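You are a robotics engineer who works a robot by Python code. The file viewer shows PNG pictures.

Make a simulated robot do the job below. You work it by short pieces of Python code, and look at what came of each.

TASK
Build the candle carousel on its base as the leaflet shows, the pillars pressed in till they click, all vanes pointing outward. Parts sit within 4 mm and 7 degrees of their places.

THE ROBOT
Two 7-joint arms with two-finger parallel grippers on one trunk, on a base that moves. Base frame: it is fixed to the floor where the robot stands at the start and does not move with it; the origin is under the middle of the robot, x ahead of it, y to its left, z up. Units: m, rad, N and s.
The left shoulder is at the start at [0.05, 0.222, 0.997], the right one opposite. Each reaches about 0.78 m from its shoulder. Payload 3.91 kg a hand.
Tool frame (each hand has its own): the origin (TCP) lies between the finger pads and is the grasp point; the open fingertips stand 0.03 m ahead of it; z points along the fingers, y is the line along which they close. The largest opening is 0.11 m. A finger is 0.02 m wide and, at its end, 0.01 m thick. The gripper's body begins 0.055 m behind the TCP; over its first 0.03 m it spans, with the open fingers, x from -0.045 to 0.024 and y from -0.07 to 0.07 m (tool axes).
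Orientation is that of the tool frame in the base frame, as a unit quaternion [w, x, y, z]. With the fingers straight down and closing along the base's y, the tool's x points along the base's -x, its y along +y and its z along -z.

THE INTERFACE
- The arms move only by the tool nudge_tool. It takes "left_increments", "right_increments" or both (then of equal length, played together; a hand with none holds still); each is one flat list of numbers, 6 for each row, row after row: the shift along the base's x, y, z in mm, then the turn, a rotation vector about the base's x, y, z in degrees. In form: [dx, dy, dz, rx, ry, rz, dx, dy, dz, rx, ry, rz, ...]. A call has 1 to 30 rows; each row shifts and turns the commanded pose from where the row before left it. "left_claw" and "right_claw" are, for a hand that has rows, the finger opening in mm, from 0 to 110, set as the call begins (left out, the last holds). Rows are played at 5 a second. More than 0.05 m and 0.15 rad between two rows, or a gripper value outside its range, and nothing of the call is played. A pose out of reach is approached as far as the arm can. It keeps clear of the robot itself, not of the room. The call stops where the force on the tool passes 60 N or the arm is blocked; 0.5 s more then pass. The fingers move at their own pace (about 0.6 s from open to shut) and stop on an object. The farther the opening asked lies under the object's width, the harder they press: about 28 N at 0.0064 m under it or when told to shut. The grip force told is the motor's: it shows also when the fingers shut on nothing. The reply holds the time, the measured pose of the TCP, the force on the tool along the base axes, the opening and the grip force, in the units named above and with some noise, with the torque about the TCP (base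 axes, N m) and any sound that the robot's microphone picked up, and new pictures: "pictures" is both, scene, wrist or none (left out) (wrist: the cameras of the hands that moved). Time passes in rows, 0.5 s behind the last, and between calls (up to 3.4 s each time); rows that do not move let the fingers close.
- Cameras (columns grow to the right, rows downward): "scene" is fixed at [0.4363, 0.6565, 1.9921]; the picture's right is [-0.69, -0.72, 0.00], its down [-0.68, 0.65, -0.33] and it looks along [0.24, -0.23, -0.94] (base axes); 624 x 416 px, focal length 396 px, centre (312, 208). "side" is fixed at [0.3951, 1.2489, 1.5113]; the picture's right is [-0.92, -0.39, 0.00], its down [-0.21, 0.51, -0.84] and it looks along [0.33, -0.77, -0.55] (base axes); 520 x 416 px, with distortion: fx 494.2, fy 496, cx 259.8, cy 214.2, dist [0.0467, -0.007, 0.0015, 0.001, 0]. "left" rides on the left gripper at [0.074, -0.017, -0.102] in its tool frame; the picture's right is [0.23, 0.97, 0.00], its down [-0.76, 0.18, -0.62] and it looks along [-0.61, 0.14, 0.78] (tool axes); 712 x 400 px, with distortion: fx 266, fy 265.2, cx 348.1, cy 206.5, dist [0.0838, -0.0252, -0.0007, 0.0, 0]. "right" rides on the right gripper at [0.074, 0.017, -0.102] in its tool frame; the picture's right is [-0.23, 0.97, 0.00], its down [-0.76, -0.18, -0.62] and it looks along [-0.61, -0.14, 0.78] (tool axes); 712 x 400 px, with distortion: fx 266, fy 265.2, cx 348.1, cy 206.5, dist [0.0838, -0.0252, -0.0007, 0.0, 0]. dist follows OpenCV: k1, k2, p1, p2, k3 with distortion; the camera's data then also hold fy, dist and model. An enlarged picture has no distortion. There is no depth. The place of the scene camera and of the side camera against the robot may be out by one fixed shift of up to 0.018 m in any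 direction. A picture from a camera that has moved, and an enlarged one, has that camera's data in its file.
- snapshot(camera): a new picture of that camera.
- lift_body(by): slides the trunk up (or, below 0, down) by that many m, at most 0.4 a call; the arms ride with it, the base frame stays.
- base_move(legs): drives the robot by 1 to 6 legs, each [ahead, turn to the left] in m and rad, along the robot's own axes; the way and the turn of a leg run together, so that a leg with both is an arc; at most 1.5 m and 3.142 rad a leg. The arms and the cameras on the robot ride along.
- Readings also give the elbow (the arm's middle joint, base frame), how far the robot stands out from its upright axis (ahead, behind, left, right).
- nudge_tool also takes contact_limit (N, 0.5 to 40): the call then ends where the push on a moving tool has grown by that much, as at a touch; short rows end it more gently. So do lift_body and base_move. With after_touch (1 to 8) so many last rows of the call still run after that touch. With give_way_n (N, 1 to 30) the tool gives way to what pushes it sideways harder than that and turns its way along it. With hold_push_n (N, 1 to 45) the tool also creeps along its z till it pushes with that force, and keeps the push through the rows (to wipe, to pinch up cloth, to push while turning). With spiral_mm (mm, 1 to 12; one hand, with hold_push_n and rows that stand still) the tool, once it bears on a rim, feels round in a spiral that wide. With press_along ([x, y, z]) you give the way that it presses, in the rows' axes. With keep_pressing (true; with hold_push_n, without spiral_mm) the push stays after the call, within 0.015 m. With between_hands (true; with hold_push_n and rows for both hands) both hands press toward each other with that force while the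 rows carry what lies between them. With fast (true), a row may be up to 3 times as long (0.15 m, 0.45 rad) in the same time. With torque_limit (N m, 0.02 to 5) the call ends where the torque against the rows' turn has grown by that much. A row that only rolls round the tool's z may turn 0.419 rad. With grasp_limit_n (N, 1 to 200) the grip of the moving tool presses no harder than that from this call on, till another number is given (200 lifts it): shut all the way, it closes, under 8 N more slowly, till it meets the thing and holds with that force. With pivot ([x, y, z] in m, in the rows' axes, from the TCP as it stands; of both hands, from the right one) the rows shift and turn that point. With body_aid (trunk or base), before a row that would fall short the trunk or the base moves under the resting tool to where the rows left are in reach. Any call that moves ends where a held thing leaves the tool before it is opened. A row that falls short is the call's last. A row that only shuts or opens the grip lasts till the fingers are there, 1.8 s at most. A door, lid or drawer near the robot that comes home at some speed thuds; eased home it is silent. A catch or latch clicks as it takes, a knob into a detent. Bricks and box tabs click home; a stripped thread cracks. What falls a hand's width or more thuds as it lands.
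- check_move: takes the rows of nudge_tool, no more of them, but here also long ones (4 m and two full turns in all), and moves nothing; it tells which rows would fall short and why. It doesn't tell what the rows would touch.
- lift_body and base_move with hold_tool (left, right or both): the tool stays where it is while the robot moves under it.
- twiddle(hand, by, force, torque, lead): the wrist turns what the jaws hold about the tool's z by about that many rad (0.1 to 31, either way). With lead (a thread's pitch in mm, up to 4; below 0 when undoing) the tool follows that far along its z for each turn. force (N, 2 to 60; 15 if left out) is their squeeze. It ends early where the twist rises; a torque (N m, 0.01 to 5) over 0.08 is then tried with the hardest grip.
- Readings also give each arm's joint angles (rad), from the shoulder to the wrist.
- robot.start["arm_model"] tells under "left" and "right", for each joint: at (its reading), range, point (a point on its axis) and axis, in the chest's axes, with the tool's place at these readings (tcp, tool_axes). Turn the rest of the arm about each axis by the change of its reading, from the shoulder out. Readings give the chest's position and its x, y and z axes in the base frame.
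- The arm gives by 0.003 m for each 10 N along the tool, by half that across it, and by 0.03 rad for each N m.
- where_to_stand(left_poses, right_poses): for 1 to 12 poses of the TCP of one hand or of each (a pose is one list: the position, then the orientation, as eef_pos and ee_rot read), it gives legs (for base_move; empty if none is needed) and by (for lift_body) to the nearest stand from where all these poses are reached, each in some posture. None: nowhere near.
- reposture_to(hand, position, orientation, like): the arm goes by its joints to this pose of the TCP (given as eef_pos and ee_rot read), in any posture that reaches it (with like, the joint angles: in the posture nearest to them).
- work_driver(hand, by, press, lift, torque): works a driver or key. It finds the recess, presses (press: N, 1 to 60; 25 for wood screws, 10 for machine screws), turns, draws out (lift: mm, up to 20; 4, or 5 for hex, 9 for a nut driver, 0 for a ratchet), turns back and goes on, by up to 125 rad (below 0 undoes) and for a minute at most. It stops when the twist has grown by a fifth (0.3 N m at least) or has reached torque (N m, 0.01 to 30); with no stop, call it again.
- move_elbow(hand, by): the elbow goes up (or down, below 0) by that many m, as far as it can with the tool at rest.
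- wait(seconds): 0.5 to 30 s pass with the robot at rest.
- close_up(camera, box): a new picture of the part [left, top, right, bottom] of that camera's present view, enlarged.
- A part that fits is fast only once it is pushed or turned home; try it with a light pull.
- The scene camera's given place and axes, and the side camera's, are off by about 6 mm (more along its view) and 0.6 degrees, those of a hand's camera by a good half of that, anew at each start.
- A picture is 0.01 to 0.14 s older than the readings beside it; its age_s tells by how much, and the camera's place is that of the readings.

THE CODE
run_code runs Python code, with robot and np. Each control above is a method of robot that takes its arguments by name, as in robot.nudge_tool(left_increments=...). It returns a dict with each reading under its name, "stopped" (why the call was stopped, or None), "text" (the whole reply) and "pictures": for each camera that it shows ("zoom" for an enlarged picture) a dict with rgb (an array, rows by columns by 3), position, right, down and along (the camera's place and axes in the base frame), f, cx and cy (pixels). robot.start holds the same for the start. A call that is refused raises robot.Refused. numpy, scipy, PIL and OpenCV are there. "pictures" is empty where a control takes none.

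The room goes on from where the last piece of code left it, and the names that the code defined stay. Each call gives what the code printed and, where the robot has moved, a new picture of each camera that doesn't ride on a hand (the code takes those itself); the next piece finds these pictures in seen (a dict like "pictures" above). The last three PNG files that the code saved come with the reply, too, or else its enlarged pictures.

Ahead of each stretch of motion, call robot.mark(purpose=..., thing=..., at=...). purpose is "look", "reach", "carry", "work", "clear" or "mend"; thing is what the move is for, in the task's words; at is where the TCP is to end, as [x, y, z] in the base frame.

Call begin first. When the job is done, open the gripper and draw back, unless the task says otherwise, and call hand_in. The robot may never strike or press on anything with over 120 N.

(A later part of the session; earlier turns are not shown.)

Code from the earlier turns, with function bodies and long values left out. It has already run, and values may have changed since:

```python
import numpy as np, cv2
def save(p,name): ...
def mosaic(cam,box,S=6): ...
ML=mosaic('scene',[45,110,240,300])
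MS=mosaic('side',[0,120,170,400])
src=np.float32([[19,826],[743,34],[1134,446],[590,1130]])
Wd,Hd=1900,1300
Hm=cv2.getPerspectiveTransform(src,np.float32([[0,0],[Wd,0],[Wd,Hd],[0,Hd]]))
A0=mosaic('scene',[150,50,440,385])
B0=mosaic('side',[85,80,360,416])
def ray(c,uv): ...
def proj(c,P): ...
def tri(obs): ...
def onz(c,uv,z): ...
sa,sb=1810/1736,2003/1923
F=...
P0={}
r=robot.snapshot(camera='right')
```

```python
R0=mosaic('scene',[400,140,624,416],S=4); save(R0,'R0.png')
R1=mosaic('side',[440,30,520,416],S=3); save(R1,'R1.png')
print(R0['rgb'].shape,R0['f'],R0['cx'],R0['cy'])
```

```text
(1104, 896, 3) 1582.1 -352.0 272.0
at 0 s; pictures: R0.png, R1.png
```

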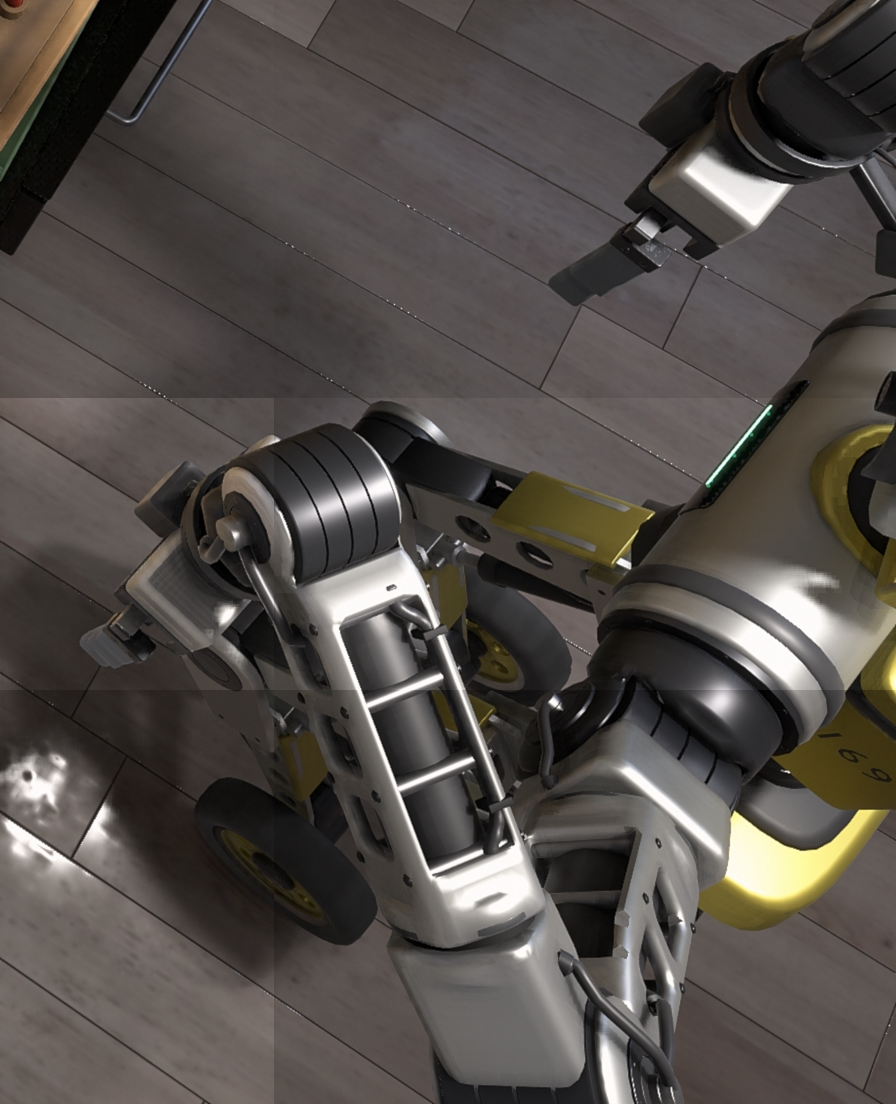

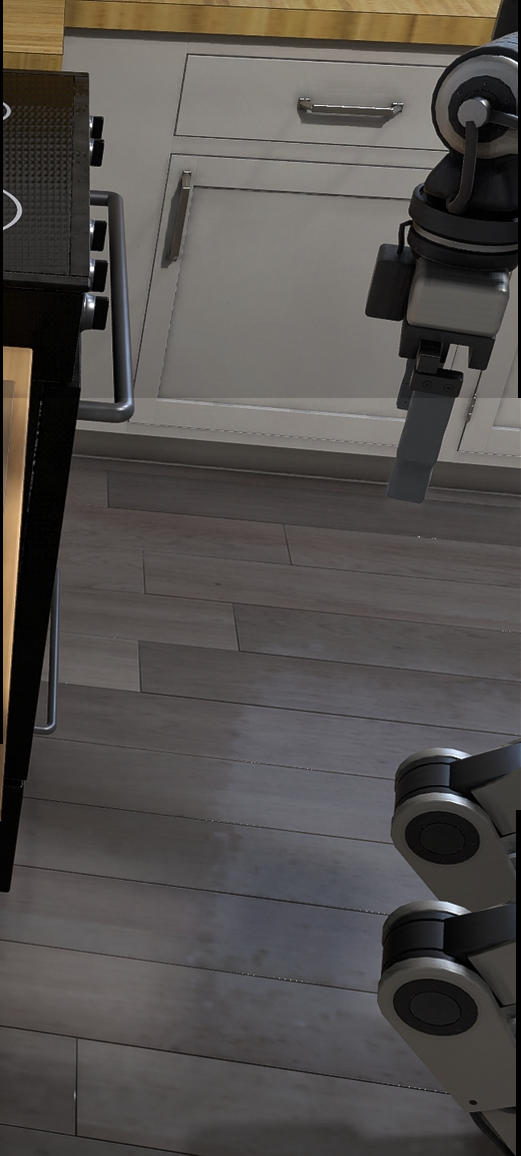

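```python
from scipy.spatial.transform import Rotation as Rot
from scipy.optimize import least_squares
print(R1['f'],R1['cx'],R1['cy'])
print(tri([(R0,(215,665)),(R1,(433,1006))]))
print(tri([(R0,(400,440)),(R1,(443,838))]))
print('knee front',onz(R1,(378,990),0.5),onz(R1,(378,990),0.45))
print('wheel',onz(R0,(270,875),0.1),onz(R0,(495,650),0.1))
print('ftip',tri([(R0,(565,290)),(R1,(407,499))]))
AM=robot.start['arm_model']
def fk(hand,q,full=False):
    m=AM[hand];R=np.eye(3);t=np.zeros(3);pts=[];axs=[]
    for i in range(7):
        p=np.array(m['point'][i]);a=np.array(m['axis'][i]);a=a/np.linalg.norm(a)
        pts.append(R@p+t);axs.append(R@a)
        th=q[i]-m['at'][i]
        K=np.array([[0,-a[2],a[1]],[a[2],0,-a[0]],[-a[1],a[0],0]])
        Ri=np.eye(3)+np.sin(th)*K+(1-np.cos(th))*K@K
        t=R@(p-Ri@p)+t;R=R@Ri
    tcp=R@np.array(m['tcp'])+t;Rt=R@np.array(m['tool_axes']).T
    return (tcp,Rt,np.array(pts),np.array(axs)) if full else (tcp,Rt)
for h in('left','right'):
    print(fk(h,np.zeros(7),True))
```

```text
1500.0 -260.4187437686939 553.5
(array([0.1656, 0.1589, 0.4165]), [np.float64(0.005778040844022806), np.float64(0.005778040844022792)])
(array([ 0.1507, -0.2051,  0.3095]), [np.float64(0.003066686804762586), np.float64(0.0030666868047625837)])
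knee front [0.2322 0.2428 0.5   ] [0.2242 0.1931 0.45  ]
wheel [-0.0846  0.1927  0.1   ] [-0.1118 -0.1903  0.1   ]
ftip (array([ 0.2481, -0.1732,  0.7516]), [np.float64(0.036594256902322694), np.float64(0.036594256902322826)])
(array([ 0.0499,  0.2221, -0.7756]), array([[-1.    , -0.0001,  0.    ],
       [-0.0001,  1.    ,  0.    ],
       [-0.    ,  0.    , -1.    ]]), array([[ 0.05  ,  0.1578,  0.    ],
       [ 0.05  ,  0.2222,  0.    ],
       [ 0.05  ,  0.2222, -0.0893],
       [ 0.07  ,  0.2222, -0.2976],
       [ 0.0499,  0.2221, -0.3898],
       [ 0.0499,  0.2221, -0.5856],
       [ 0.0499,  0.2221, -0.6406]]), array([[ 0.    , -1.    ,  0.    ],
       [ 1.    ,  0.    , -0.0001],
       [ 0.0001,  0.0001,  1.    ],
       [ 0.    , -1.    ,  0.    ],
       [ 0.    , -0.    ,  1.    ],
       [ 0.0001, -1.    , -0.    ],
       [-0.    , -0.    ,  1.    ]]))
(array([ 0.05  , -0.2222, -0.7756]), array([[-1.    ,  0.0001,  0.    ],
       [ 0.0001,  1.    , -0.    ],
       [-0.    , -0.    , -1.    ]]), array([[ 0.05  , -0.1578,  0.    ],
       [ 0.05  , -0.2222,  0.    ],
       [ 0.05  , -0.2222, -0.0893],
       [ 0.0701, -0.2222, -0.2976],
       [ 0.05  , -0.2222, -0.3898],
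       [ 0.0501, -0.2223, -0.5856],
       [ 0.0501, -0.2222, -0.6406]]), array([[ 0.    , -1.    ,  0.    ],
       [-1.    ,  0.    ,  0.0001],
       [-0.    , -0.0001, -1.    ],
       [-0.    , -1.    ,  0.0001],
       [ 0.0001, -0.0001, -1.    ],
       [-0.0001, -1.    ,  0.    ],
       [ 0.    , -0.    , -1.    ]]))
at 0 s; pictures: none, as the robot has not moved
```

```python
TH=np.radians(12.3)
U=np.array([np.cos(TH),np.sin(TH),0]);V=np.array([-np.sin(TH),np.cos(TH),0]);Z=np.array([0,0,1.])
def W(u,v,z): return u*U+v*V+z*Z
def uvz(p): p=np.asarray(p); return np.array([p@U,p@V,p[2]])
def Rtool(yaw,tilt=0.):
    # yaw (deg, from the table's u axis): direction of tool -x ; tilt>0: fingers point along that direction, the wrist leans back to the camera side
    R0_=np.diag([-1.,1,-1])
    return Rot.from_euler('z',np.radians(yaw)+TH).as_matrix()@Rot.from_euler('y',-np.radians(tilt)).as_matrix()@R0_
def quat(R):
    q=Rot.from_matrix(R).as_quat();return [float(q[3]),*map(float,q[:3])]
def Rq(q): return Rot.from_quat([q[1],q[2],q[3],q[0]]).as_matrix()
def pose(p,R): return [*map(float,p),*quat(R)]
print(Rtool(0,30))
for k in P0: print(k,uvz(P0[k]),end=' | ')
VF={'v1':((100,1392),(177,1580)),'v6':((622,1781),(1287,1753))}
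for k,(a,b) in VF.items():
    p,e=tri([(A0,np.array(a)*sa),(B0,np.array(b)*sb)]);print('\n',k,uvz(p),e)
r=robot.where_to_stand(left_poses=[pose(W(0.97,0.635,0.93),Rtool(-90)),pose(W(0.7755,0.111,1.15),Rtool(-90)),pose(W(0.968,0.235,1.05),Rtool(0))],
   right_poses=[pose(W(0.933,-0.097,1.06),Rtool(0)),pose(W(0.968,0.17,1.05),Rtool(0)),pose(W(0.881,0.111,0.96),Rtool(125,50))])
print(r['text'])
```

```text
[[-0.8461 -0.213   0.4885]
 [-0.1845  0.977   0.1065]
 [-0.5     0.     -0.866 ]]
ctr [0.7755 0.1112 0.9099] | r1 [0.8256 0.0607 0.9046] | r2 [0.7247 0.0616 0.9052] | r3 [0.7252 0.162  0.9042] | r4 [0.8257 0.1624 0.9046] | g1 [0.7752 0.0066 0.9073] | g2 [0.6698 0.111  0.9055] | g3 [0.7756 0.2178 0.9062] | g4 [0.8812 0.112  0.9067] | spin_tip [ 0.9335 -0.0968  1.0696] | spin_sh [ 0.9329 -0.0961  0.976 ] | ringA [ 0.9488 -0.0662  0.9047] | ringB [ 0.9    -0.095   0.9038] | p1 [0.9683 0.1064 1.0175] | p2 [0.9688 0.17   1.0166] | p3 [0.9688 0.235  1.0168] | p4 [0.9691 0.2993 1.0167] | c1 [ 0.7401 -0.1258  0.9479] | c2 [ 0.6709 -0.1253  0.9484] | c3 [ 0.7403 -0.0664  0.9478] | c4 [ 0.6712 -0.067   0.9477] | snow [ 0.8546 -0.0357  0.9213] | santa [0.8039 0.4135 0.9215] | tree [0.9009 0.5126 0.9218] | x0 [0.7052 0.3989 0.8776] | x1 [0.7534 0.3467 0.878 ] | x2 [0.653  0.3502 0.8774] | x3 [0.6571 0.4514 0.8777] | x4 [0.7575 0.4475 0.8776] | h1 [0.9054 0.3696 0.8902] | h2 [0.8878 0.3696 0.8892] | h3 [0.8789 0.3866 0.8899] | h4 [0.8887 0.4016 0.8896] | h5 [0.9071 0.4009 0.8895] | h6 [0.9152 0.3851 0.89  ] | m1 [ 1.0049 -0.162   0.8693] | m2 [ 0.6318 -0.163   0.869 ] | m3 [1.0069 0.6855 0.8666] | t1 [ 0.617  -0.2599  0.8584] | 
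 v1 [0.974  0.6527 0.8952] [np.float64(0.0013031051867073928), np.float64(0.0013031051867077156)]

 v6 [0.6671 0.6534 0.8955] [np.float64(0.0031436203660628118), np.float64(0.003143620366062727)]
legs: None
by: None
at 0 s; pictures: scene, side
```

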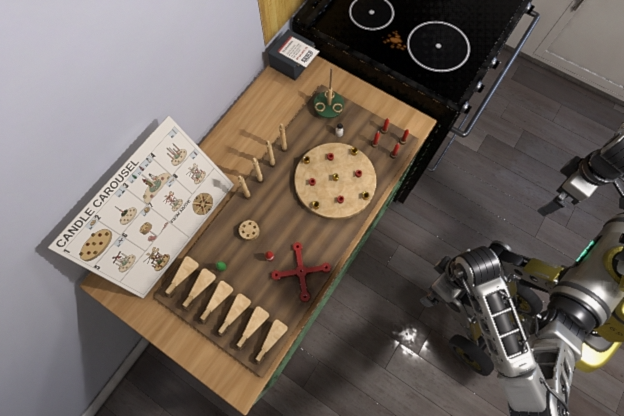

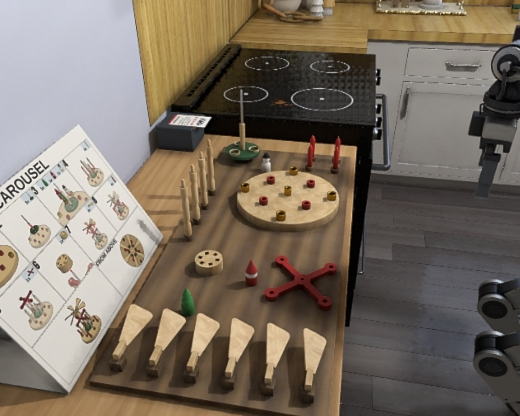

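```python
def ws(**k):
    r=robot.where_to_stand(**k);
    legs=r['legs']
    if legs is None: print(None);return
    x=y=h=0
    for a,t in legs:
        if abs(t)<1e-6: x+=a*np.cos(h);y+=a*np.sin(h)
        else: x+=a/t*(np.sin(h+t)-np.sin(h));y+=-a/t*(np.cos(h+t)-np.cos(h))
        h+=t
    print(legs,r['by'],uvz([x,y,0]),np.degrees(h-TH))
ws(left_poses=[pose(W(0.968,0.235,1.05),Rtool(0))])
ws(right_poses=[pose(W(0.968,0.17,1.05),Rtool(0))])
ws(left_poses=[pose(W(0.968,0.235,1.05),Rtool(0))],right_poses=[pose(W(0.933,-0.097,1.06),Rtool(0))])
ws(left_poses=[pose(W(0.97,0.635,0.93),Rtool(-90)),pose(W(0.7755,0.111,1.15),Rtool(-90))])
ws(right_poses=[pose(W(0.881,0.111,0.96),Rtool(125,50))])
```

```text
[[0.0, 0.244], [0.3092, 0.0], [0.0, -0.768]] 0.2 [0.3091 0.0091 0.    ] -42.322988464855136
[[0.0, 1.03], [0.4373, 0.0], [0.0, 0.017]] 0.2 [0.2998 0.3183 0.    ] 47.68868115019719
None
[[0.0, 1.03], [0.4373, 0.0], [0.0, -1.553]] 0.2 [0.2998 0.3183 0.    ] -42.265692685342046
[[0.0, 0.244], [0.3092, 0.0], [0.0, 0.803]] 0.1 [0.3091 0.0091 0.    ] 47.688681150197205
at 0 s; pictures: scene, side
```

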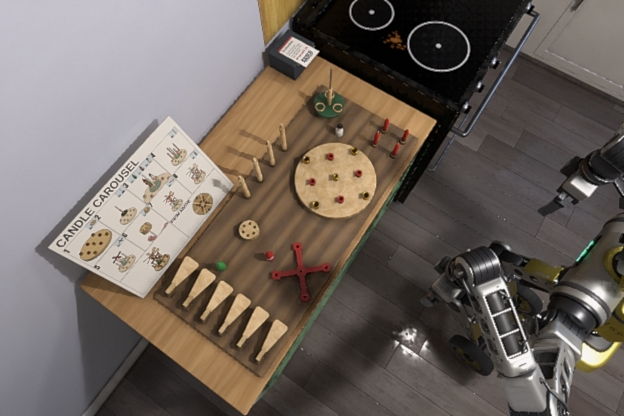

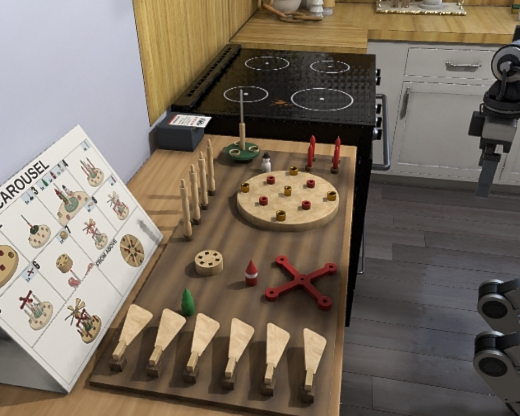

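```python
H0=dict(left=robot.snapshot(camera='left'),right=robot.snapshot(camera='right'))
robot.mark(purpose='reach',thing='carousel parts on the table (raise the trunk to work over them)',at=[0.278,0.024,1.344])
r=robot.lift_body(by=0.18);print(r['text'])
R0=mosaic('scene',[400,140,624,416],S=4); save(R0,'R0.png')
R1=mosaic('side',[440,30,520,416],S=3); save(R1,'R1.png')
```

```text
t: 2.8
left_eef_pos: [0.3255, 0.3503, 1.2638]
left_ee_rot: [0.0, 0.0, 1.0, 0.0]
left_ft_force: [-0.6, 0.4, 0.5]
left_ft_torque: [0.02, -0.02, 0.05]
left_grip_width: 0.1099
left_finger_force: 0.1
left_joint angles: [-0.01, 2.238, 0.476, 1.723, 2.328, -1.827, 0.426]
left_elbow: [0.07, 0.4497, 1.3666]
right_eef_pos: [0.2776, 0.0258, 1.3435]
right_ee_rot: [0.001, 0.0, 1.0, 0.0]
right_ft_force: [0.8, -0.7, 0.3]
right_ft_torque: [0.01, -0.02, 0.03]
right_grip_width: 0.1099
right_finger_force: 0.1
right_joint angles: [2.386, 0.089, -1.302, 1.307, -0.792, 2.009, -1.623]
right_elbow: [0.2481, -0.2292, 1.3974]
trunk travel left (down, up): [-0.419, 0.063]
robot x, y, heading: [-0.002, -0.0004, 0.004]
stands out: [0.372, 0.293, 0.523, 0.295]
chest position: [0.0007, -0.0003, 1.1763]
chest axes: [[1.0, 0.0, -0.0001], [0.0, 1.0, 0.0], [0.0001, 0.0, 1.0]]
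at 3 s; pictures: scene, side, R0.png, R1.png
```

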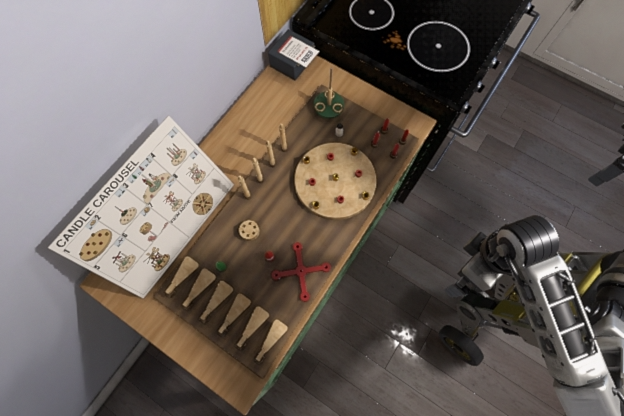

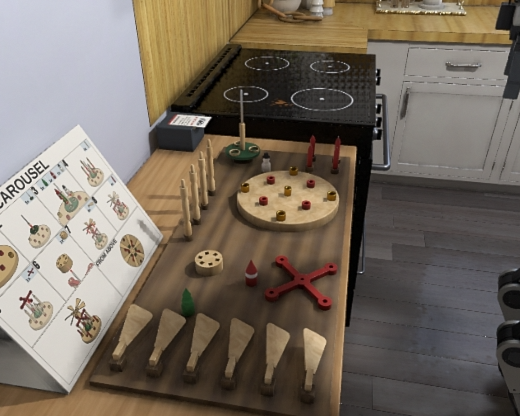

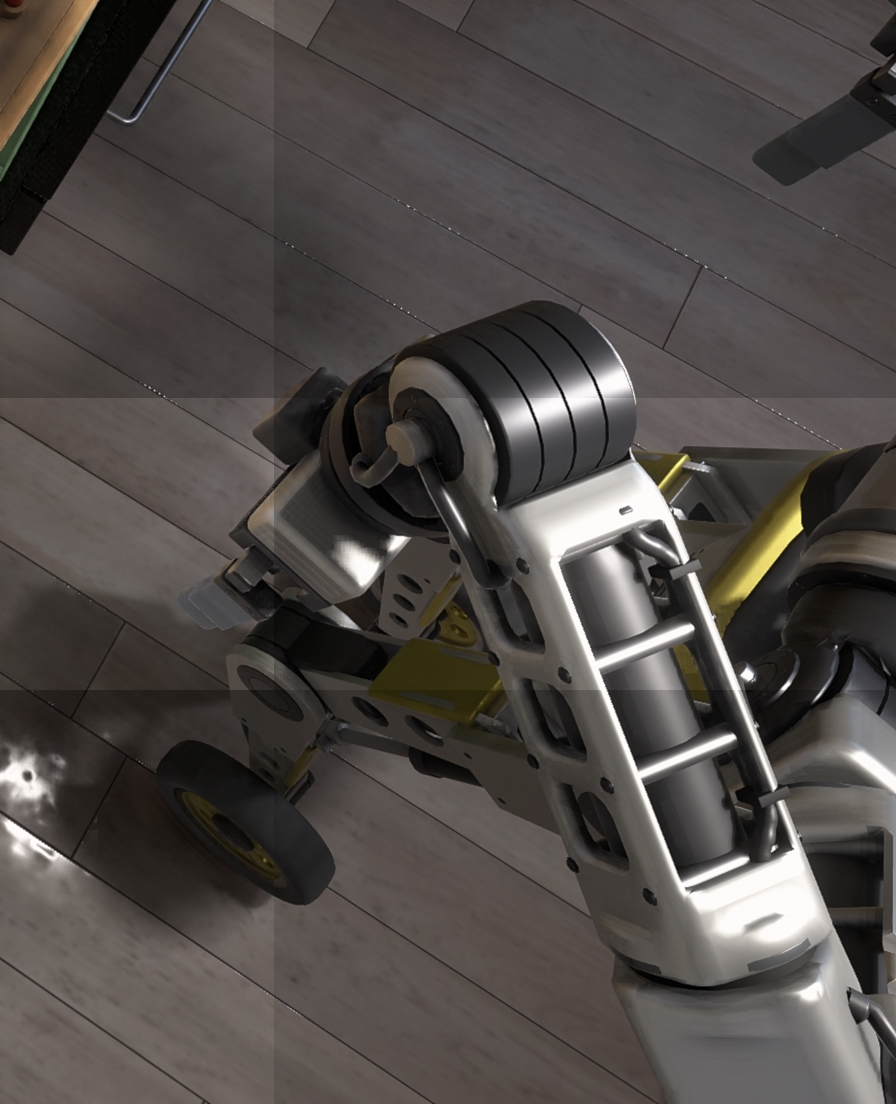

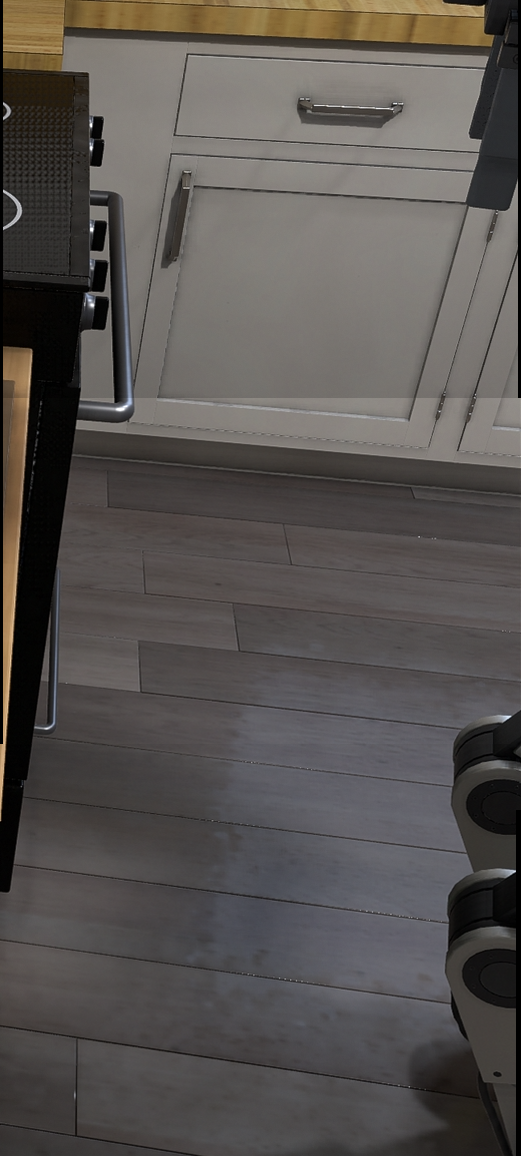

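```python
pk,e=tri([(R0,(270,692)),(R1,(497,976))]);print('knee',pk,e)
o,d=ray(R1,(446,965));print('knee front',o+d*(pk[1]-o[1])/d[1])
print('wheel',onz(R0,(230,835),0.13),onz(R0,(165,765),0.13))
LIM={h:np.array(AM[h]['range']) for h in AM}
def fkq(hand,q):
    # clean model, chest frame
    s=1 if hand=='left' else -1
    return fk(hand,q,True)
def ik_all(hand,p,R,n=36):
    # analytic: shoulder-elbow-wrist with swivel sweep, chest frame. returns list of (q,elbow,margin)
    s=1 if hand=='left' else -1
    S=np.array([0.05,s*0.2222,0]);Wc=p-0.19*R[:,2];D=np.linalg.norm(Wc-S)
    a=np.hypot(0.2976,0.02);b=np.hypot(0.288,0.02);off=np.arctan2(0.02,0.2976)+np.arctan2(0.02,0.288)
    c=(D*D-a*a-b*b)/(2*a*b)
    if abs(c)>1:return []
    q4=np.arccos(c)-off
    def ra(ax,t):
        ax=np.array(ax,float);K=np.array([[0,-ax[2],ax[1]],[ax[2],0,-ax[0]],[-ax[1],ax[0],0]]);return np.eye(3)+np.sin(t)*K+(1-np.cos(t))*K@K
    out=[]
    for q4 in (np.arccos(c)+off,):
        E0=np.array([0.02,0,-0.2976]);R4=ra([0,-1,0],q4);W0=E0+R4@np.array([-0.02,0,-0.288])
        if abs(np.linalg.norm(W0)-D)>1e-3:
            q4=np.arccos(c)-off;R4=ra([0,-1,0],q4);W0=E0+R4@np.array([-0.02,0,-0.288])
        d0=W0/np.linalg.norm(W0);d1=(Wc-S)/D
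        ax=np.cross(d0,d1);an=np.arctan2(np.linalg.norm(ax),d0@d1);Ra=ra(ax/np.linalg.norm(ax),an)
        for ps in np.linspace(0,2*np.pi,n,endpoint=False):
            Rs=ra(d1,ps)@Ra
            e=Rot.from_matrix(Rs).as_euler('YXZ')
            Rw=(Rs@R4).T@R@np.diag([-1.,1,-1])
            w=Rot.from_matrix(Rw).as_euler('ZYZ')
            wrap=lambda x:(x+np.pi)%(2*np.pi)-np.pi
            for e_ in (e,np.array([e[0]+np.pi,np.pi-e[1],e[2]+np.pi])):
                for w_ in (w,np.array([w[0]+np.pi,-w[1],w[2]+np.pi])):
                    q=wrap(np.array([-e_[0],s*e_[1],s*e_[2],q4,s*w_[0],-w_[1],s*w_[2]]))
                    m=np.min(np.minimum(q-LIM[hand][:,0],LIM[hand][:,1]-q))
                    if m>0: out.append((q,S+Rs@E0,m))
    return out
import warnings;warnings.filterwarnings('ignore')
for h in ('left','right'):
    p,R=fk(h,AM[h]['at']);o=ik_all(h,p,R);print(len(o),np.abs(fk(h,o[0][0])[0]-p).max(),np.abs(fk(h,o[0][0])[1]-R).max())
def tochest(st,p,R):
    u0,v0,hd,zc=st;Rb=Rot.from_euler('z',TH+np.radians(hd)).as_matrix()
    return Rb.T@(p-W(u0,v0,zc)),Rb.T@R
KP=[('spin','right',(0.933,-0.097,1.06),0,0),('spin pl','right',(0.7755,0.111,1.08),0,0),('p1','right',(0.968,0.107,1.0),0,0),('p2','right',(0.968,0.17,1.06),0,0),('p2','left',(0.968,0.17,1.06),0,0),('p3','left',(0.968,0.235,1.06),0,0),('p3','right',(0.968,0.235,1.06),0,0),('p4','left',(0.968,0.3,1.06),0,0),
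('v1','left',(0.974,0.63,0.92),-90,0),('v1','left',(0.974,0.63,0.92),90,0),('hub','left',(0.7755,0.111,1.16),0,0),('g4','right',(0.881,0.111,0.96),125,50),('g4','right',(0.881,0.111,0.96),120,40),('g4','right',(0.881,0.111,0.96),120,70),('g4','left',(0.881,0.111,0.96),-120,50),('g2','right',(0.67,0.111,0.96),45,50),('g3','left',(0.7755,0.218,0.96),-90,45),('g3','right',(0.7755,0.218,0.96),-30,45),('g1','right',(0.7755,0.005,0.96),90,45)]
for st in [(0.40,0.18,0,1.177),(0.42,0.18,0,1.177)]:
    print(st)
    for n,h,p,yw,tl in KP:
        pc,Rc=tochest(st,W(*p),Rtool(yw,tl));o=ik_all(h,pc,Rc)
        D=np.linalg.norm(pc-0.19*Rc[:,2]-np.array([0.05,0.2222*(1 if h=='left' else -1),0]))
        print(' ',n,h,yw,tl,'D %.3f'%D,len(o),round(max([x[2] for x in o]),2) if o else None)
```

```text
knee [0.1258 0.1596 0.475 ] [np.float64(0.00673313250297393), np.float64(0.006733132502973933)]
knee front [0.1734 0.1596 0.4701]
wheel [-0.0194  0.1994  0.13  ] [0.0785 0.1942 0.13  ]
12 4.371419595816661e-05 5.8575228167118555e-05
11 8.248381995969167e-05 0.00012254983448652113
(0.4, 0.18, 0, 1.177)
  spin right 0 0 D 0.492 24 0.45
  spin pl right 0 0 D 0.372 18 0.61
  p1 right 0 0 D 0.539 26 0.56
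  p2 right 0 0 D 0.565 26 0.35
  p2 left 0 0 D 0.572 29 0.27
  p3 left 0 0 D 0.549 22 0.47
  p3 right 0 0 D 0.592 0 None
  p4 left 0 0 D 0.533 20 0.51
  v1 left -90 0 D 0.575 55 0.5
  v1 left 90 0 D 0.575 55 0.5
  hub left 0 0 D 0.470 21 0.43
  g4 right 125 50 D 0.524 22 0.64
  g4 right 120 40 D 0.499 23 0.72
  g4 right 120 70 D 0.542 25 0.54
  g4 left -120 50 D 0.539 31 0.56
  g2 right 45 50 D 0.159 0 None
  g3 left -90 45 D 0.340 28 0.47
  g3 right -30 45 D 0.397 10 0.2
  g1 right 90 45 D 0.347 27 0.5
(0.42, 0.18, 0, 1.177)
  spin right 0 0 D 0.472 24 0.46
  spin pl right 0 0 D 0.354 20 0.53
  p1 right 0 0 D 0.520 22 0.6
  p2 right 0 0 D 0.546 24 0.43
  p2 left 0 0 D 0.554 24 0.36
  p3 left 0 0 D 0.530 20 0.53
  p3 right 0 0 D 0.575 26 0.17
  p4 left 0 0 D 0.514 18 0.54
  v1 left -90 0 D 0.557 55 0.66
  v1 left 90 0 D 0.557 55 0.66
  hub left 0 0 D 0.456 21 0.44
  g4 right 125 50 D 0.505 22 0.65
  g4 right 120 40 D 0.480 23 0.76
  g4 right 120 70 D 0.523 25 0.6
  g4 left -120 50 D 0.520 29 0.62
  g2 right 45 50 D 0.145 0 None
  g3 left -90 45 D 0.320 28 0.39
  g3 right -30 45 D 0.387 8 0.19
  g1 right 90 45 D 0.328 27 0.42
at 3 s; pictures: none, as the robot has not moved
```

```python
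def integ(legs,s0=(0,0,0),n=20):
    x,y,h=s0;tr=[]
    for a,t in legs:
        for i in range(n):
            x+=a/n*np.cos(h+t/n/2);y+=a/n*np.sin(h+t/n/2);h+=t/n;tr.append((x,y,h))
    return np.array(tr)
tg=W(0.36,0.19,0)
def res(z):
    L1,t1,L2=z;t2=TH-t1
    e=integ([(L1,t1),(L2,t2)])[-1]
    return [e[0]-tg[0],e[1]-tg[1],0.1*(L1/abs(t1)-L2/abs(t2))]
s=least_squares(res,[0.25,1,0.2]).x;legs=[[s[0],s[1]],[s[2],TH-s[1]]];print(legs)
tr=integ(legs)
print('max knee u',max(uvz([x+0.18*np.cos(h)+0.2*np.sin(h),y+0.18*np.sin(h)-0.2*np.cos(h),0])[0] for x,y,h in tr))
robot.mark(purpose='reach',thing='carousel parts on the table (drive up to the table)',at=[float(a) for a in W(0.405+0.278,0.216,1.344)])
r=robot.base_move(legs=[[float(a),float(b)] for a,b in legs]);print(r['text'])
print(uvz(r['chest position']))
```

```text
[[np.float64(0.2362195388987531), np.float64(1.3017476026594368)], [np.float64(0.1972637733994041), np.float64(-1.0870721046641343)]]
max knee u 0.5409461673075201
t: 12.9
left_eef_pos: [0.4613, 0.6884, 1.2659]
left_ee_rot: [0.0, -0.183, 0.983, 0.001]
left_ft_force: [0.2, 0.4, -0.8]
left_ft_torque: [-0.01, -0.03, 0.0]
left_grip_width: 0.1099
left_finger_force: 0.0
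left_joint angles: [-0.01, 2.239, 0.476, 1.721, 2.33, -1.829, 0.424]
left_elbow: [0.1874, 0.6901, 1.3707]
right_eef_pos: [0.5347, 0.3663, 1.3446]
right_ee_rot: [0.001, -0.183, 0.983, -0.001]
right_ft_force: [0.6, 0.7, -0.7]
right_ft_torque: [0.02, -0.01, 0.0]
right_grip_width: 0.1099
right_finger_force: 0.1
right_joint angles: [2.386, 0.087, -1.3, 1.306, -0.792, 2.011, -1.625]
right_elbow: [0.5996, 0.1192, 1.3969]
trunk travel left (down, up): [-0.419, 0.063]
robot x, y, heading: [0.2841, 0.2413, 0.367]
stands out: [0.371, 0.293, 0.523, 0.295]
chest position: [0.2835, 0.2436, 1.1779]
chest axes: [[0.9333, 0.359, 0.0], [-0.359, 0.9333, 0.0], [0.0, 0.0, 1.0]]
stops so far: 1
stopped in leg 2: the robot was blocked (the scanner: something stands in the base's way); the commanded pose is now the measured one
[0.3289 0.1776 1.1779]
at 13 s; pictures: scene, side
```

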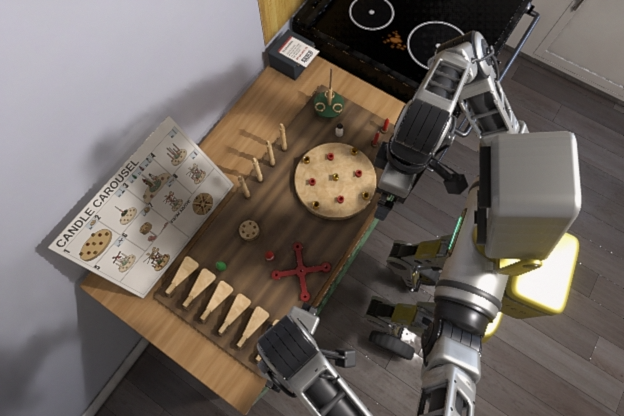

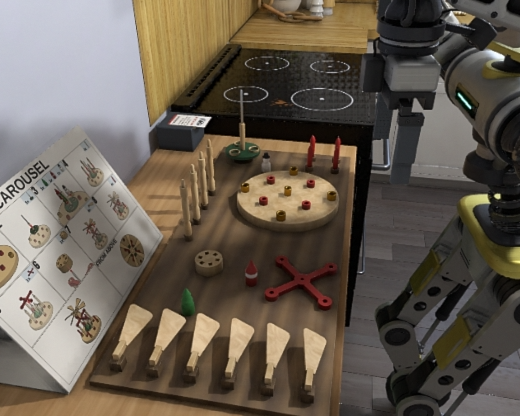

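```python
def ws(**k):
    r=robot.where_to_stand(**k);print(r['legs'],r['by'])
ws(right_poses=[pose(W(0.968,0.3,1.05),Rtool(0)),pose(W(0.933,-0.097,1.06),Rtool(0)),pose(W(0.897,0.385,0.91),Rtool(30))])
ws(right_poses=[pose(W(0.968,0.107,1.05),Rtool(0)),pose(W(0.933,-0.097,1.06),Rtool(0))])
ws(left_poses=[pose(W(0.974,0.63,0.93),Rtool(-90)),pose(W(0.7755,0.111,1.15),Rtool(-90))])
ws(left_poses=[pose(W(0.968,0.3,1.05),Rtool(0))])
r=robot.snapshot(camera='left');save(r['pictures']['left'],'l.png')
r=robot.snapshot(camera='right');save(r['pictures']['right'],'r.png')
```

```text
[[0.0, -1.571], [-0.15, 0.0], [0.0, 2.094]] 0.0
[[0.0, 0.785], [-0.1061, 0.0], [0.0, 0.262]] 0.0
[[0.0, -1.571], [-0.15, 0.0], [0.0, 0.524]] 0.0
[[0.0, -1.571], [-0.15, 0.0], [0.0, 0.524]] 0.0
at 13 s; pictures: scene, side, l.png, r.png
```

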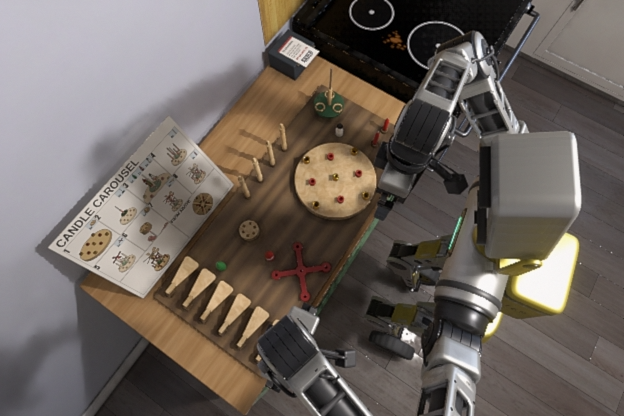

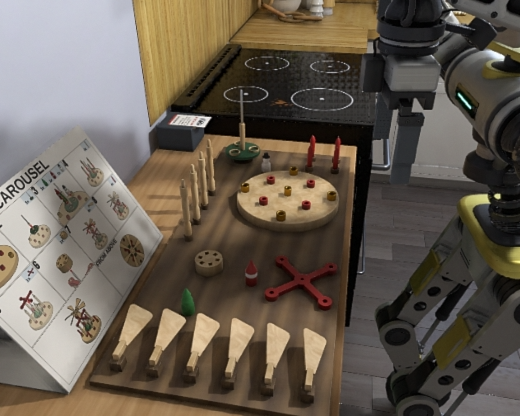

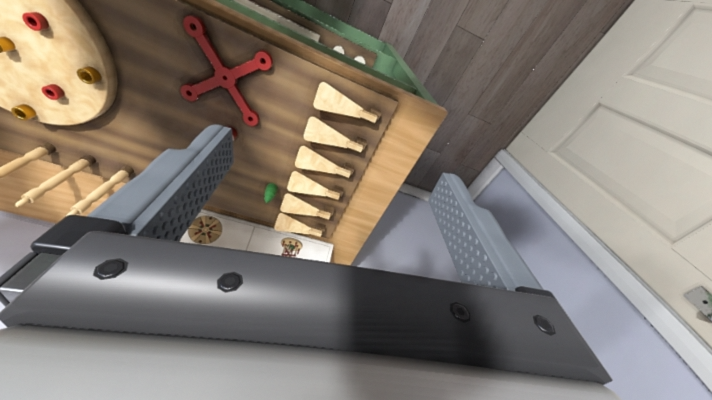

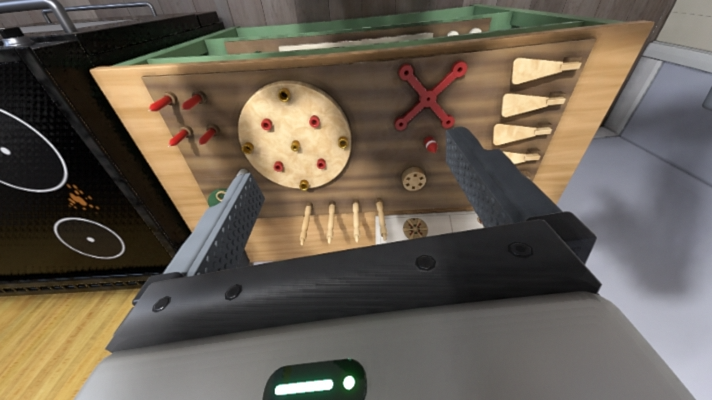

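```python
rs=[robot.snapshot(camera='right') for i in range(12)]
print(rs[0]['right_eef_pos'],rs[0]['right_ee_rot'],rs[0].keys())
print(np.array([r['right_eef_pos'] for r in rs]).std(0)*1000,np.array([r['right_ee_rot'] for r in rs]).std(0)*1000)
print(np.array([r['pictures']['right']['position'] for r in rs]).std(0)*1000,np.array([r['pictures']['right']['along'] for r in rs]).std(0)*1000)
print([r['t'] for r in rs])
zs=[robot.close_up(camera='right',box=[240,80,358.67,146.67]) for i in range(4)]
for z in zs: print({a:b for a,b in z['pictures']['zoom'].items() if a!='rgb'})
print(zs[0].keys())
print(zs[0]['pictures']['zoom']['rgb'].shape)
```

```text
Traceback (most recent call last):
  File "code13", line 3, in <module>
    print(rs[0]['right_eef_pos'],rs[0]['right_ee_rot'],rs[0].keys())
          ~~~~~^^^^^^^^^^^^^^^^^
KeyError: 'right_eef_pos'
at 13 s; pictures: none, as the robot has not moved
```

```python
print(rs[0].keys(),rs[0]['text'])
print(np.array([r['pictures']['right']['position'] for r in rs]).std(0)*1000,np.array([r['pictures']['right']['along'] for r in rs]).std(0)*1000)
zs=[robot.close_up(camera='right',box=[240,80,358.67,146.67]) for i in range(3)]
for z in zs: print({a:b for a,b in z['pictures']['zoom'].items() if a!='rgb'})
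print(zs[0].keys())
print(zs[0]['pictures']['zoom']['rgb'].shape)
c=robot.check_move(right_increments=[0,0,0,0,0,0]);print(c)
```

```text
dict_keys(['stopped', 'text', 'taken', 'pictures']) taken
[0. 0. 0.] [0. 0. 0.]
{'position': array([0.4587, 0.3551, 1.4448]), 'right': array([-0.1391,  0.9903, -0.0017]), 'down': array([0.7736, 0.1098, 0.6241]), 'along': array([ 0.6181,  0.0856, -0.7814]), 'f': 1610.8, 'cx': 645.9, 'cy': 754.5, 'age_s': 0.039}
{'position': array([0.4587, 0.3551, 1.4448]), 'right': array([-0.1391,  0.9903, -0.0017]), 'down': array([0.7736, 0.1098, 0.6241]), 'along': array([ 0.6181,  0.0856, -0.7814]), 'f': 1610.8, 'cx': 645.9, 'cy': 754.5, 'age_s': 0.039}
{'position': array([0.4587, 0.3551, 1.4448]), 'right': array([-0.1391,  0.9903, -0.0017]), 'down': array([0.7736, 0.1098, 0.6241]), 'along': array([ 0.6181,  0.0856, -0.7814]), 'f': 1610.8, 'cx': 645.9, 'cy': 754.5, 'age_s': 0.039}
dict_keys(['stopped', 'text', '6.06 times; it has an f, cx and cy of its own', 'pictures'])
(398, 712, 3)
{'stopped': None, 'text': 'every row is in reach', 'every row is in reach': '', 'pictures': {}}
at 13 s; pictures: scene, side, 120_zoom.png, 121_zoom.png, 122_zoom.png
```

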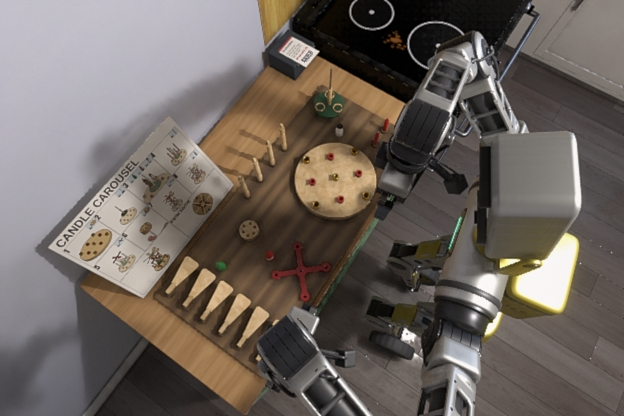

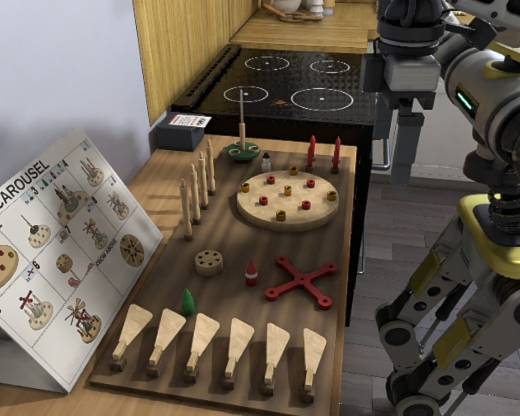

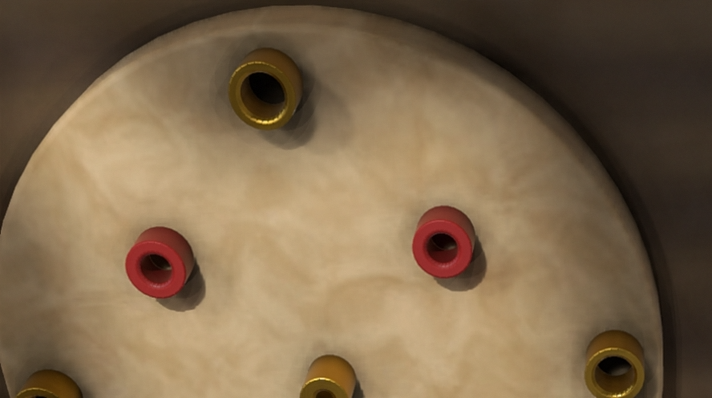

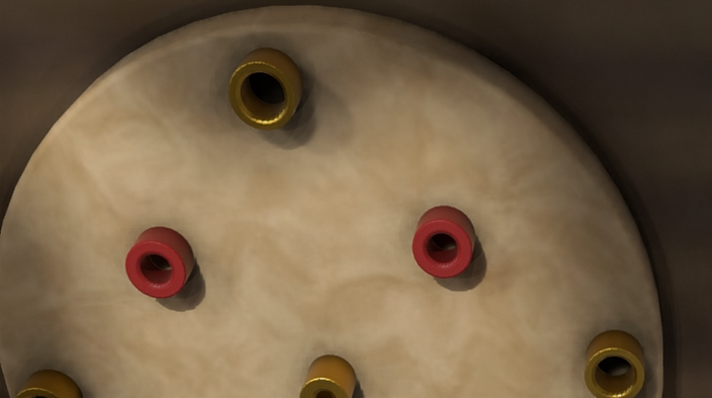

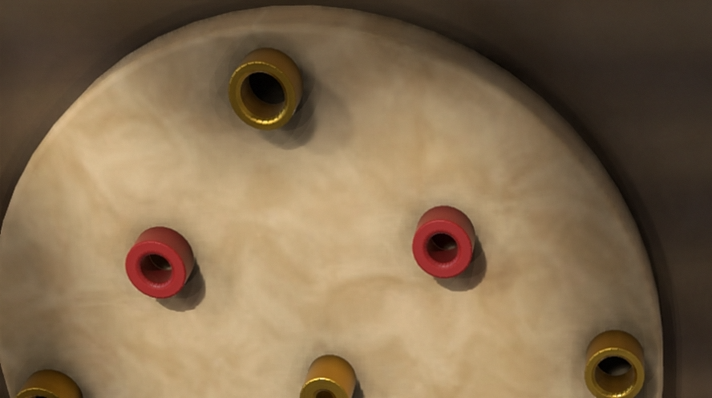

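```python
def camR(c): 
    M=np.array([c['right'],c['down'],c['along']]).T;u,s,vt=np.linalg.svd(M);return u@vt
for i in range(5):
    r=robot.wait(seconds=0.5)
    for h in('right','left'):
        c=robot.snapshot(camera=h)['pictures'][h]
        p=np.array(r[h+'_eef_pos']);R=Rq(r[h+'_ee_rot'])
        pf,Rf=fk(h,r[h+'_joint angles']);Rc=np.array(r['chest axes']).T;pf=Rc@pf+r['chest position']
        print(h,p,r[h+'_ee_rot'],'cam',c['position'],c['along'],'mount',R.T@(c['position']-p),'fk',pf)
```

```text
right [0.5347 0.3663 1.3446] [0.001, -0.183, 0.983, -0.001] cam [0.4587 0.3551 1.4448] [ 0.6181  0.0856 -0.7814] mount [ 0.0748  0.0167 -0.1004] fk [0.534  0.3662 1.3439]
left [0.4613 0.6884 1.2659] [0.0, -0.183, 0.983, 0.001] cam [0.3989 0.6456 1.3667] [ 0.5163  0.3495 -0.7819] mount [ 0.0736 -0.0173 -0.1009] fk [0.4621 0.6873 1.2658]
right [0.5347 0.3662 1.3446] [0.001, -0.183, 0.983, -0.001] cam [0.4587 0.3551 1.4448] [ 0.6181  0.0856 -0.7814] mount [ 0.0747  0.0168 -0.1004] fk [0.534  0.3662 1.3439]
left [0.4613 0.6883 1.2659] [0.0, -0.183, 0.983, 0.001] cam [0.3989 0.6456 1.3667] [ 0.5163  0.3495 -0.7819] mount [ 0.0735 -0.0172 -0.1009] fk [0.4621 0.6873 1.2658]
right [0.5347 0.3663 1.3446] [0.001, -0.183, 0.983, -0.001] cam [0.4587 0.3551 1.4448] [ 0.6181  0.0856 -0.7814] mount [ 0.0748  0.0167 -0.1004] fk [0.534  0.3662 1.3439]
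left [0.4613 0.6883 1.2659] [0.0, -0.183, 0.983, 0.001] cam [0.3989 0.6456 1.3667] [ 0.5163  0.3495 -0.7819] mount [ 0.0735 -0.0172 -0.1009] fk [0.4621 0.6873 1.2658]
right [0.5347 0.3663 1.3446] [0.001, -0.183, 0.983, -0.001] cam [0.4587 0.3551 1.4448] [ 0.6181  0.0856 -0.7814] mount [ 0.0748  0.0167 -0.1004] fk [0.534  0.3662 1.3439]
left [0.4613 0.6883 1.2659] [0.0, -0.183, 0.983, 0.001] cam [0.3989 0.6456 1.3667] [ 0.5163  0.3495 -0.7819] mount [ 0.0735 -0.0172 -0.1009] fk [0.4621 0.6873 1.2658]
right [0.5347 0.3663 1.3446] [0.001, -0.183, 0.983, -0.001] cam [0.4587 0.3551 1.4448] [ 0.6181  0.0856 -0.7814] mount [ 0.0748  0.0167 -0.1004] fk [0.534  0.3662 1.3439]
left [0.4613 0.6884 1.2659] [0.0, -0.183, 0.983, 0.001] cam [0.3989 0.6456 1.3667] [ 0.5163  0.3495 -0.7819] mount [ 0.0736 -0.0173 -0.1009] fk [0.4621 0.6873 1.2658]
at 15 s; pictures: scene, side
```

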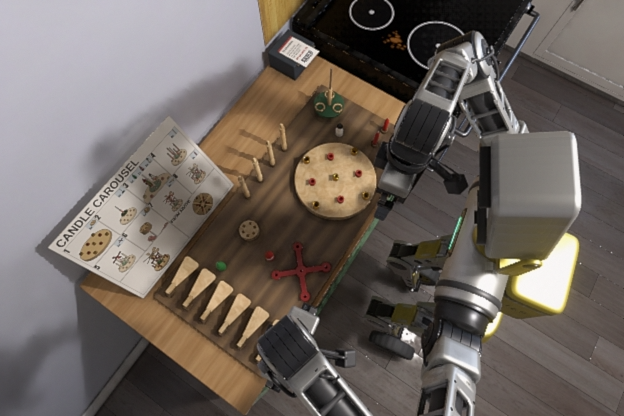

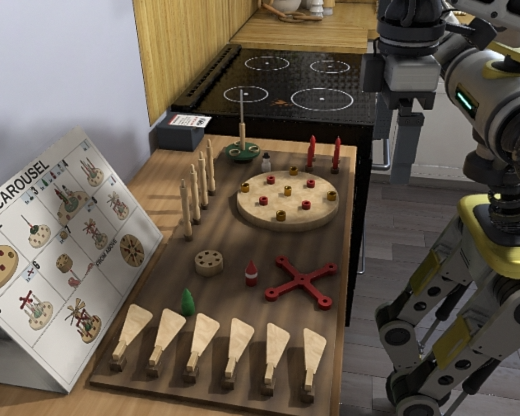

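```python
A0['cam']='scene';B0['cam']='side'
def cap(cam,box=None,S=6):
    Wd,Hd=(624,416) if cam=='scene' else ((520,416) if cam=='side' else (712,400))
    if box is None: box=[0,0,Wd,Hd]
    box=[max(0,box[0]),max(0,box[1]),min(Wd,box[2]),min(Hd,box[3])]
    d=mosaic(cam,box,S);d['cam']=cam;return d
VR1=cap('right',[130,30,600,260],6);VL1=cap('left',[0,0,400,260],5)
from scipy.ndimage import map_coordinates,gaussian_filter1d
def samp(c,P):
    uv=proj(c,P.reshape(-1,3)).reshape(P.shape[:-1]+(2,)).astype(np.float32)
    return cv2.remap(c['rgb'],uv[...,0],uv[...,1],cv2.INTER_CUBIC)
def ortho(c,P,size=0.04,n=200):
    # top view: up = +u, right = -v
    g=(np.arange(n)-(n-1)/2)*size/n
    G=np.asarray(P)[None,None]-g[:,None,None]*U-g[None,:,None]*V
    return samp(c,G)
def o2w(P,size,n,col,row): return np.asarray(P)-(row-(n-1)/2)*size/n*U-(col-(n-1)/2)*size/n*V
def w2o(P,size,n,Q):
    d=np.atleast_2d(Q)-P;return np.stack([-(d@V)*n/size+(n-1)/2,-(d@U)*n/size+(n-1)/2],-1)
def gradmap(c,P,size,n):
    im=ortho(c,P,size,n).astype(np.float32);im=np.sqrt(im+4)
    im=cv2.GaussianBlur(im,(0,0),1.3)
    return cv2.Sobel(im,cv2.CV_32F,1,0)/8,cv2.Sobel(im,cv2.CV_32F,0,1)/8
def fitcirc(c,P,r,search=0.002,tol=0.0008,fixr=False,ang=None):
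    P=np.array(P,float);res_=max(0.00012,r/150);size=2*(r+search+tol+0.002);n=int(size/res_);res_=size/n
    gx,gy=gradmap(c,P,size,n)
    th=np.linspace(0,2*np.pi,120,endpoint=False) if ang is None else np.radians(ang)
    cs,sn=-np.sin(th),-np.cos(th)   # angle from +u toward +v
    def rg(cx,cy,rr):
        X=(cx+np.multiply.outer(rr,cs)).astype(np.float32);Y=(cy+np.multiply.outer(rr,sn)).astype(np.float32)
        X=np.atleast_2d(X);Y=np.atleast_2d(Y)
        a=cv2.remap(gx,X,Y,cv2.INTER_LINEAR);b=cv2.remap(gy,X,Y,cv2.INTER_LINEAR)
        return np.linalg.norm(a*cs[None,:,None]+b*sn[None,:,None],axis=-1)
    c0=(n-1)/2;rp=r/res_;best=(-1,)
    st=max(1.5,search/res_/14)
    for dx in np.arange(-search/res_,search/res_+.1,st):
        for dy in np.arange(-search/res_,search/res_+.1,st):
            s=np.sqrt(rg(c0+dx,c0+dy,np.array([rp-1,rp,rp+1]))).mean()
            if s>best[0]:best=(s,c0+dx,c0+dy)
    x=np.array([best[1],best[2],rp])
    for it in range(3):
        rr=x[2]+np.arange(-tol/res_,tol/res_,0.25);G=rg(x[0],x[1],rr)
        G=G*np.exp(-0.5*((rr-x[2])/(tol/res_))**2)[:,None]
        k=G.argmax(0);w=np.sqrt(G.max(0));w=np.minimum(w/np.median(w),1.2)
        ex=x[0]+rr[k]*cs;ey=x[1]+rr[k]*sn
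        f=lambda y:(np.hypot(ex-y[0],ey-y[1])-(rp if fixr else y[2]))*w
        s=least_squares(f,x,loss='cauchy',f_scale=0.00015/res_);x=s.x
        if fixr:x[2]=rp
    return o2w(P,size,n,x[0],x[1]),x[2]*res_,np.median(np.abs(s.fun))*res_
def tile(ims,cols):
    h=max(i.shape[0] for i in ims);w=max(i.shape[1] for i in ims);rows=-(-len(ims)//cols)
    o=np.zeros((rows*h,cols*w,3),np.uint8)
    for k,i in enumerate(ims): o[k//cols*h:k//cols*h+i.shape[0],k%cols*w:k%cols*w+i.shape[1]]=i
    return o
def showc(c,P,circs,size=0.035,n=160,label=''):
    im=ortho(c,P,size,n).copy();im=np.clip(im*(200/max(60,np.percentile(im,98))),0,255).astype(np.uint8)
    for Q,r in circs:
        t=np.linspace(0,2*np.pi,24,endpoint=False)
        for a in w2o(P,size,n,Q+r*np.outer(np.cos(t),U)+r*np.outer(np.sin(t),V)): 
            cv2.circle(im,(int(round(a[0])),int(round(a[1]))),0,(0,255,255),1)
    cv2.putText(im,label,(2,12),0,0.45,(255,255,255),1);return im
ims=[]
for c in (A0,B0,VR1,VL1):
    for k in ('r3','ctr','g3','x0','x4','ringB'):
        ims.append(showc(c,P0[k],[],0.06,240,c['cam']+k))
save(tile(ims,6),'t.png')
```

```text
at 15 s; pictures: t.png
```

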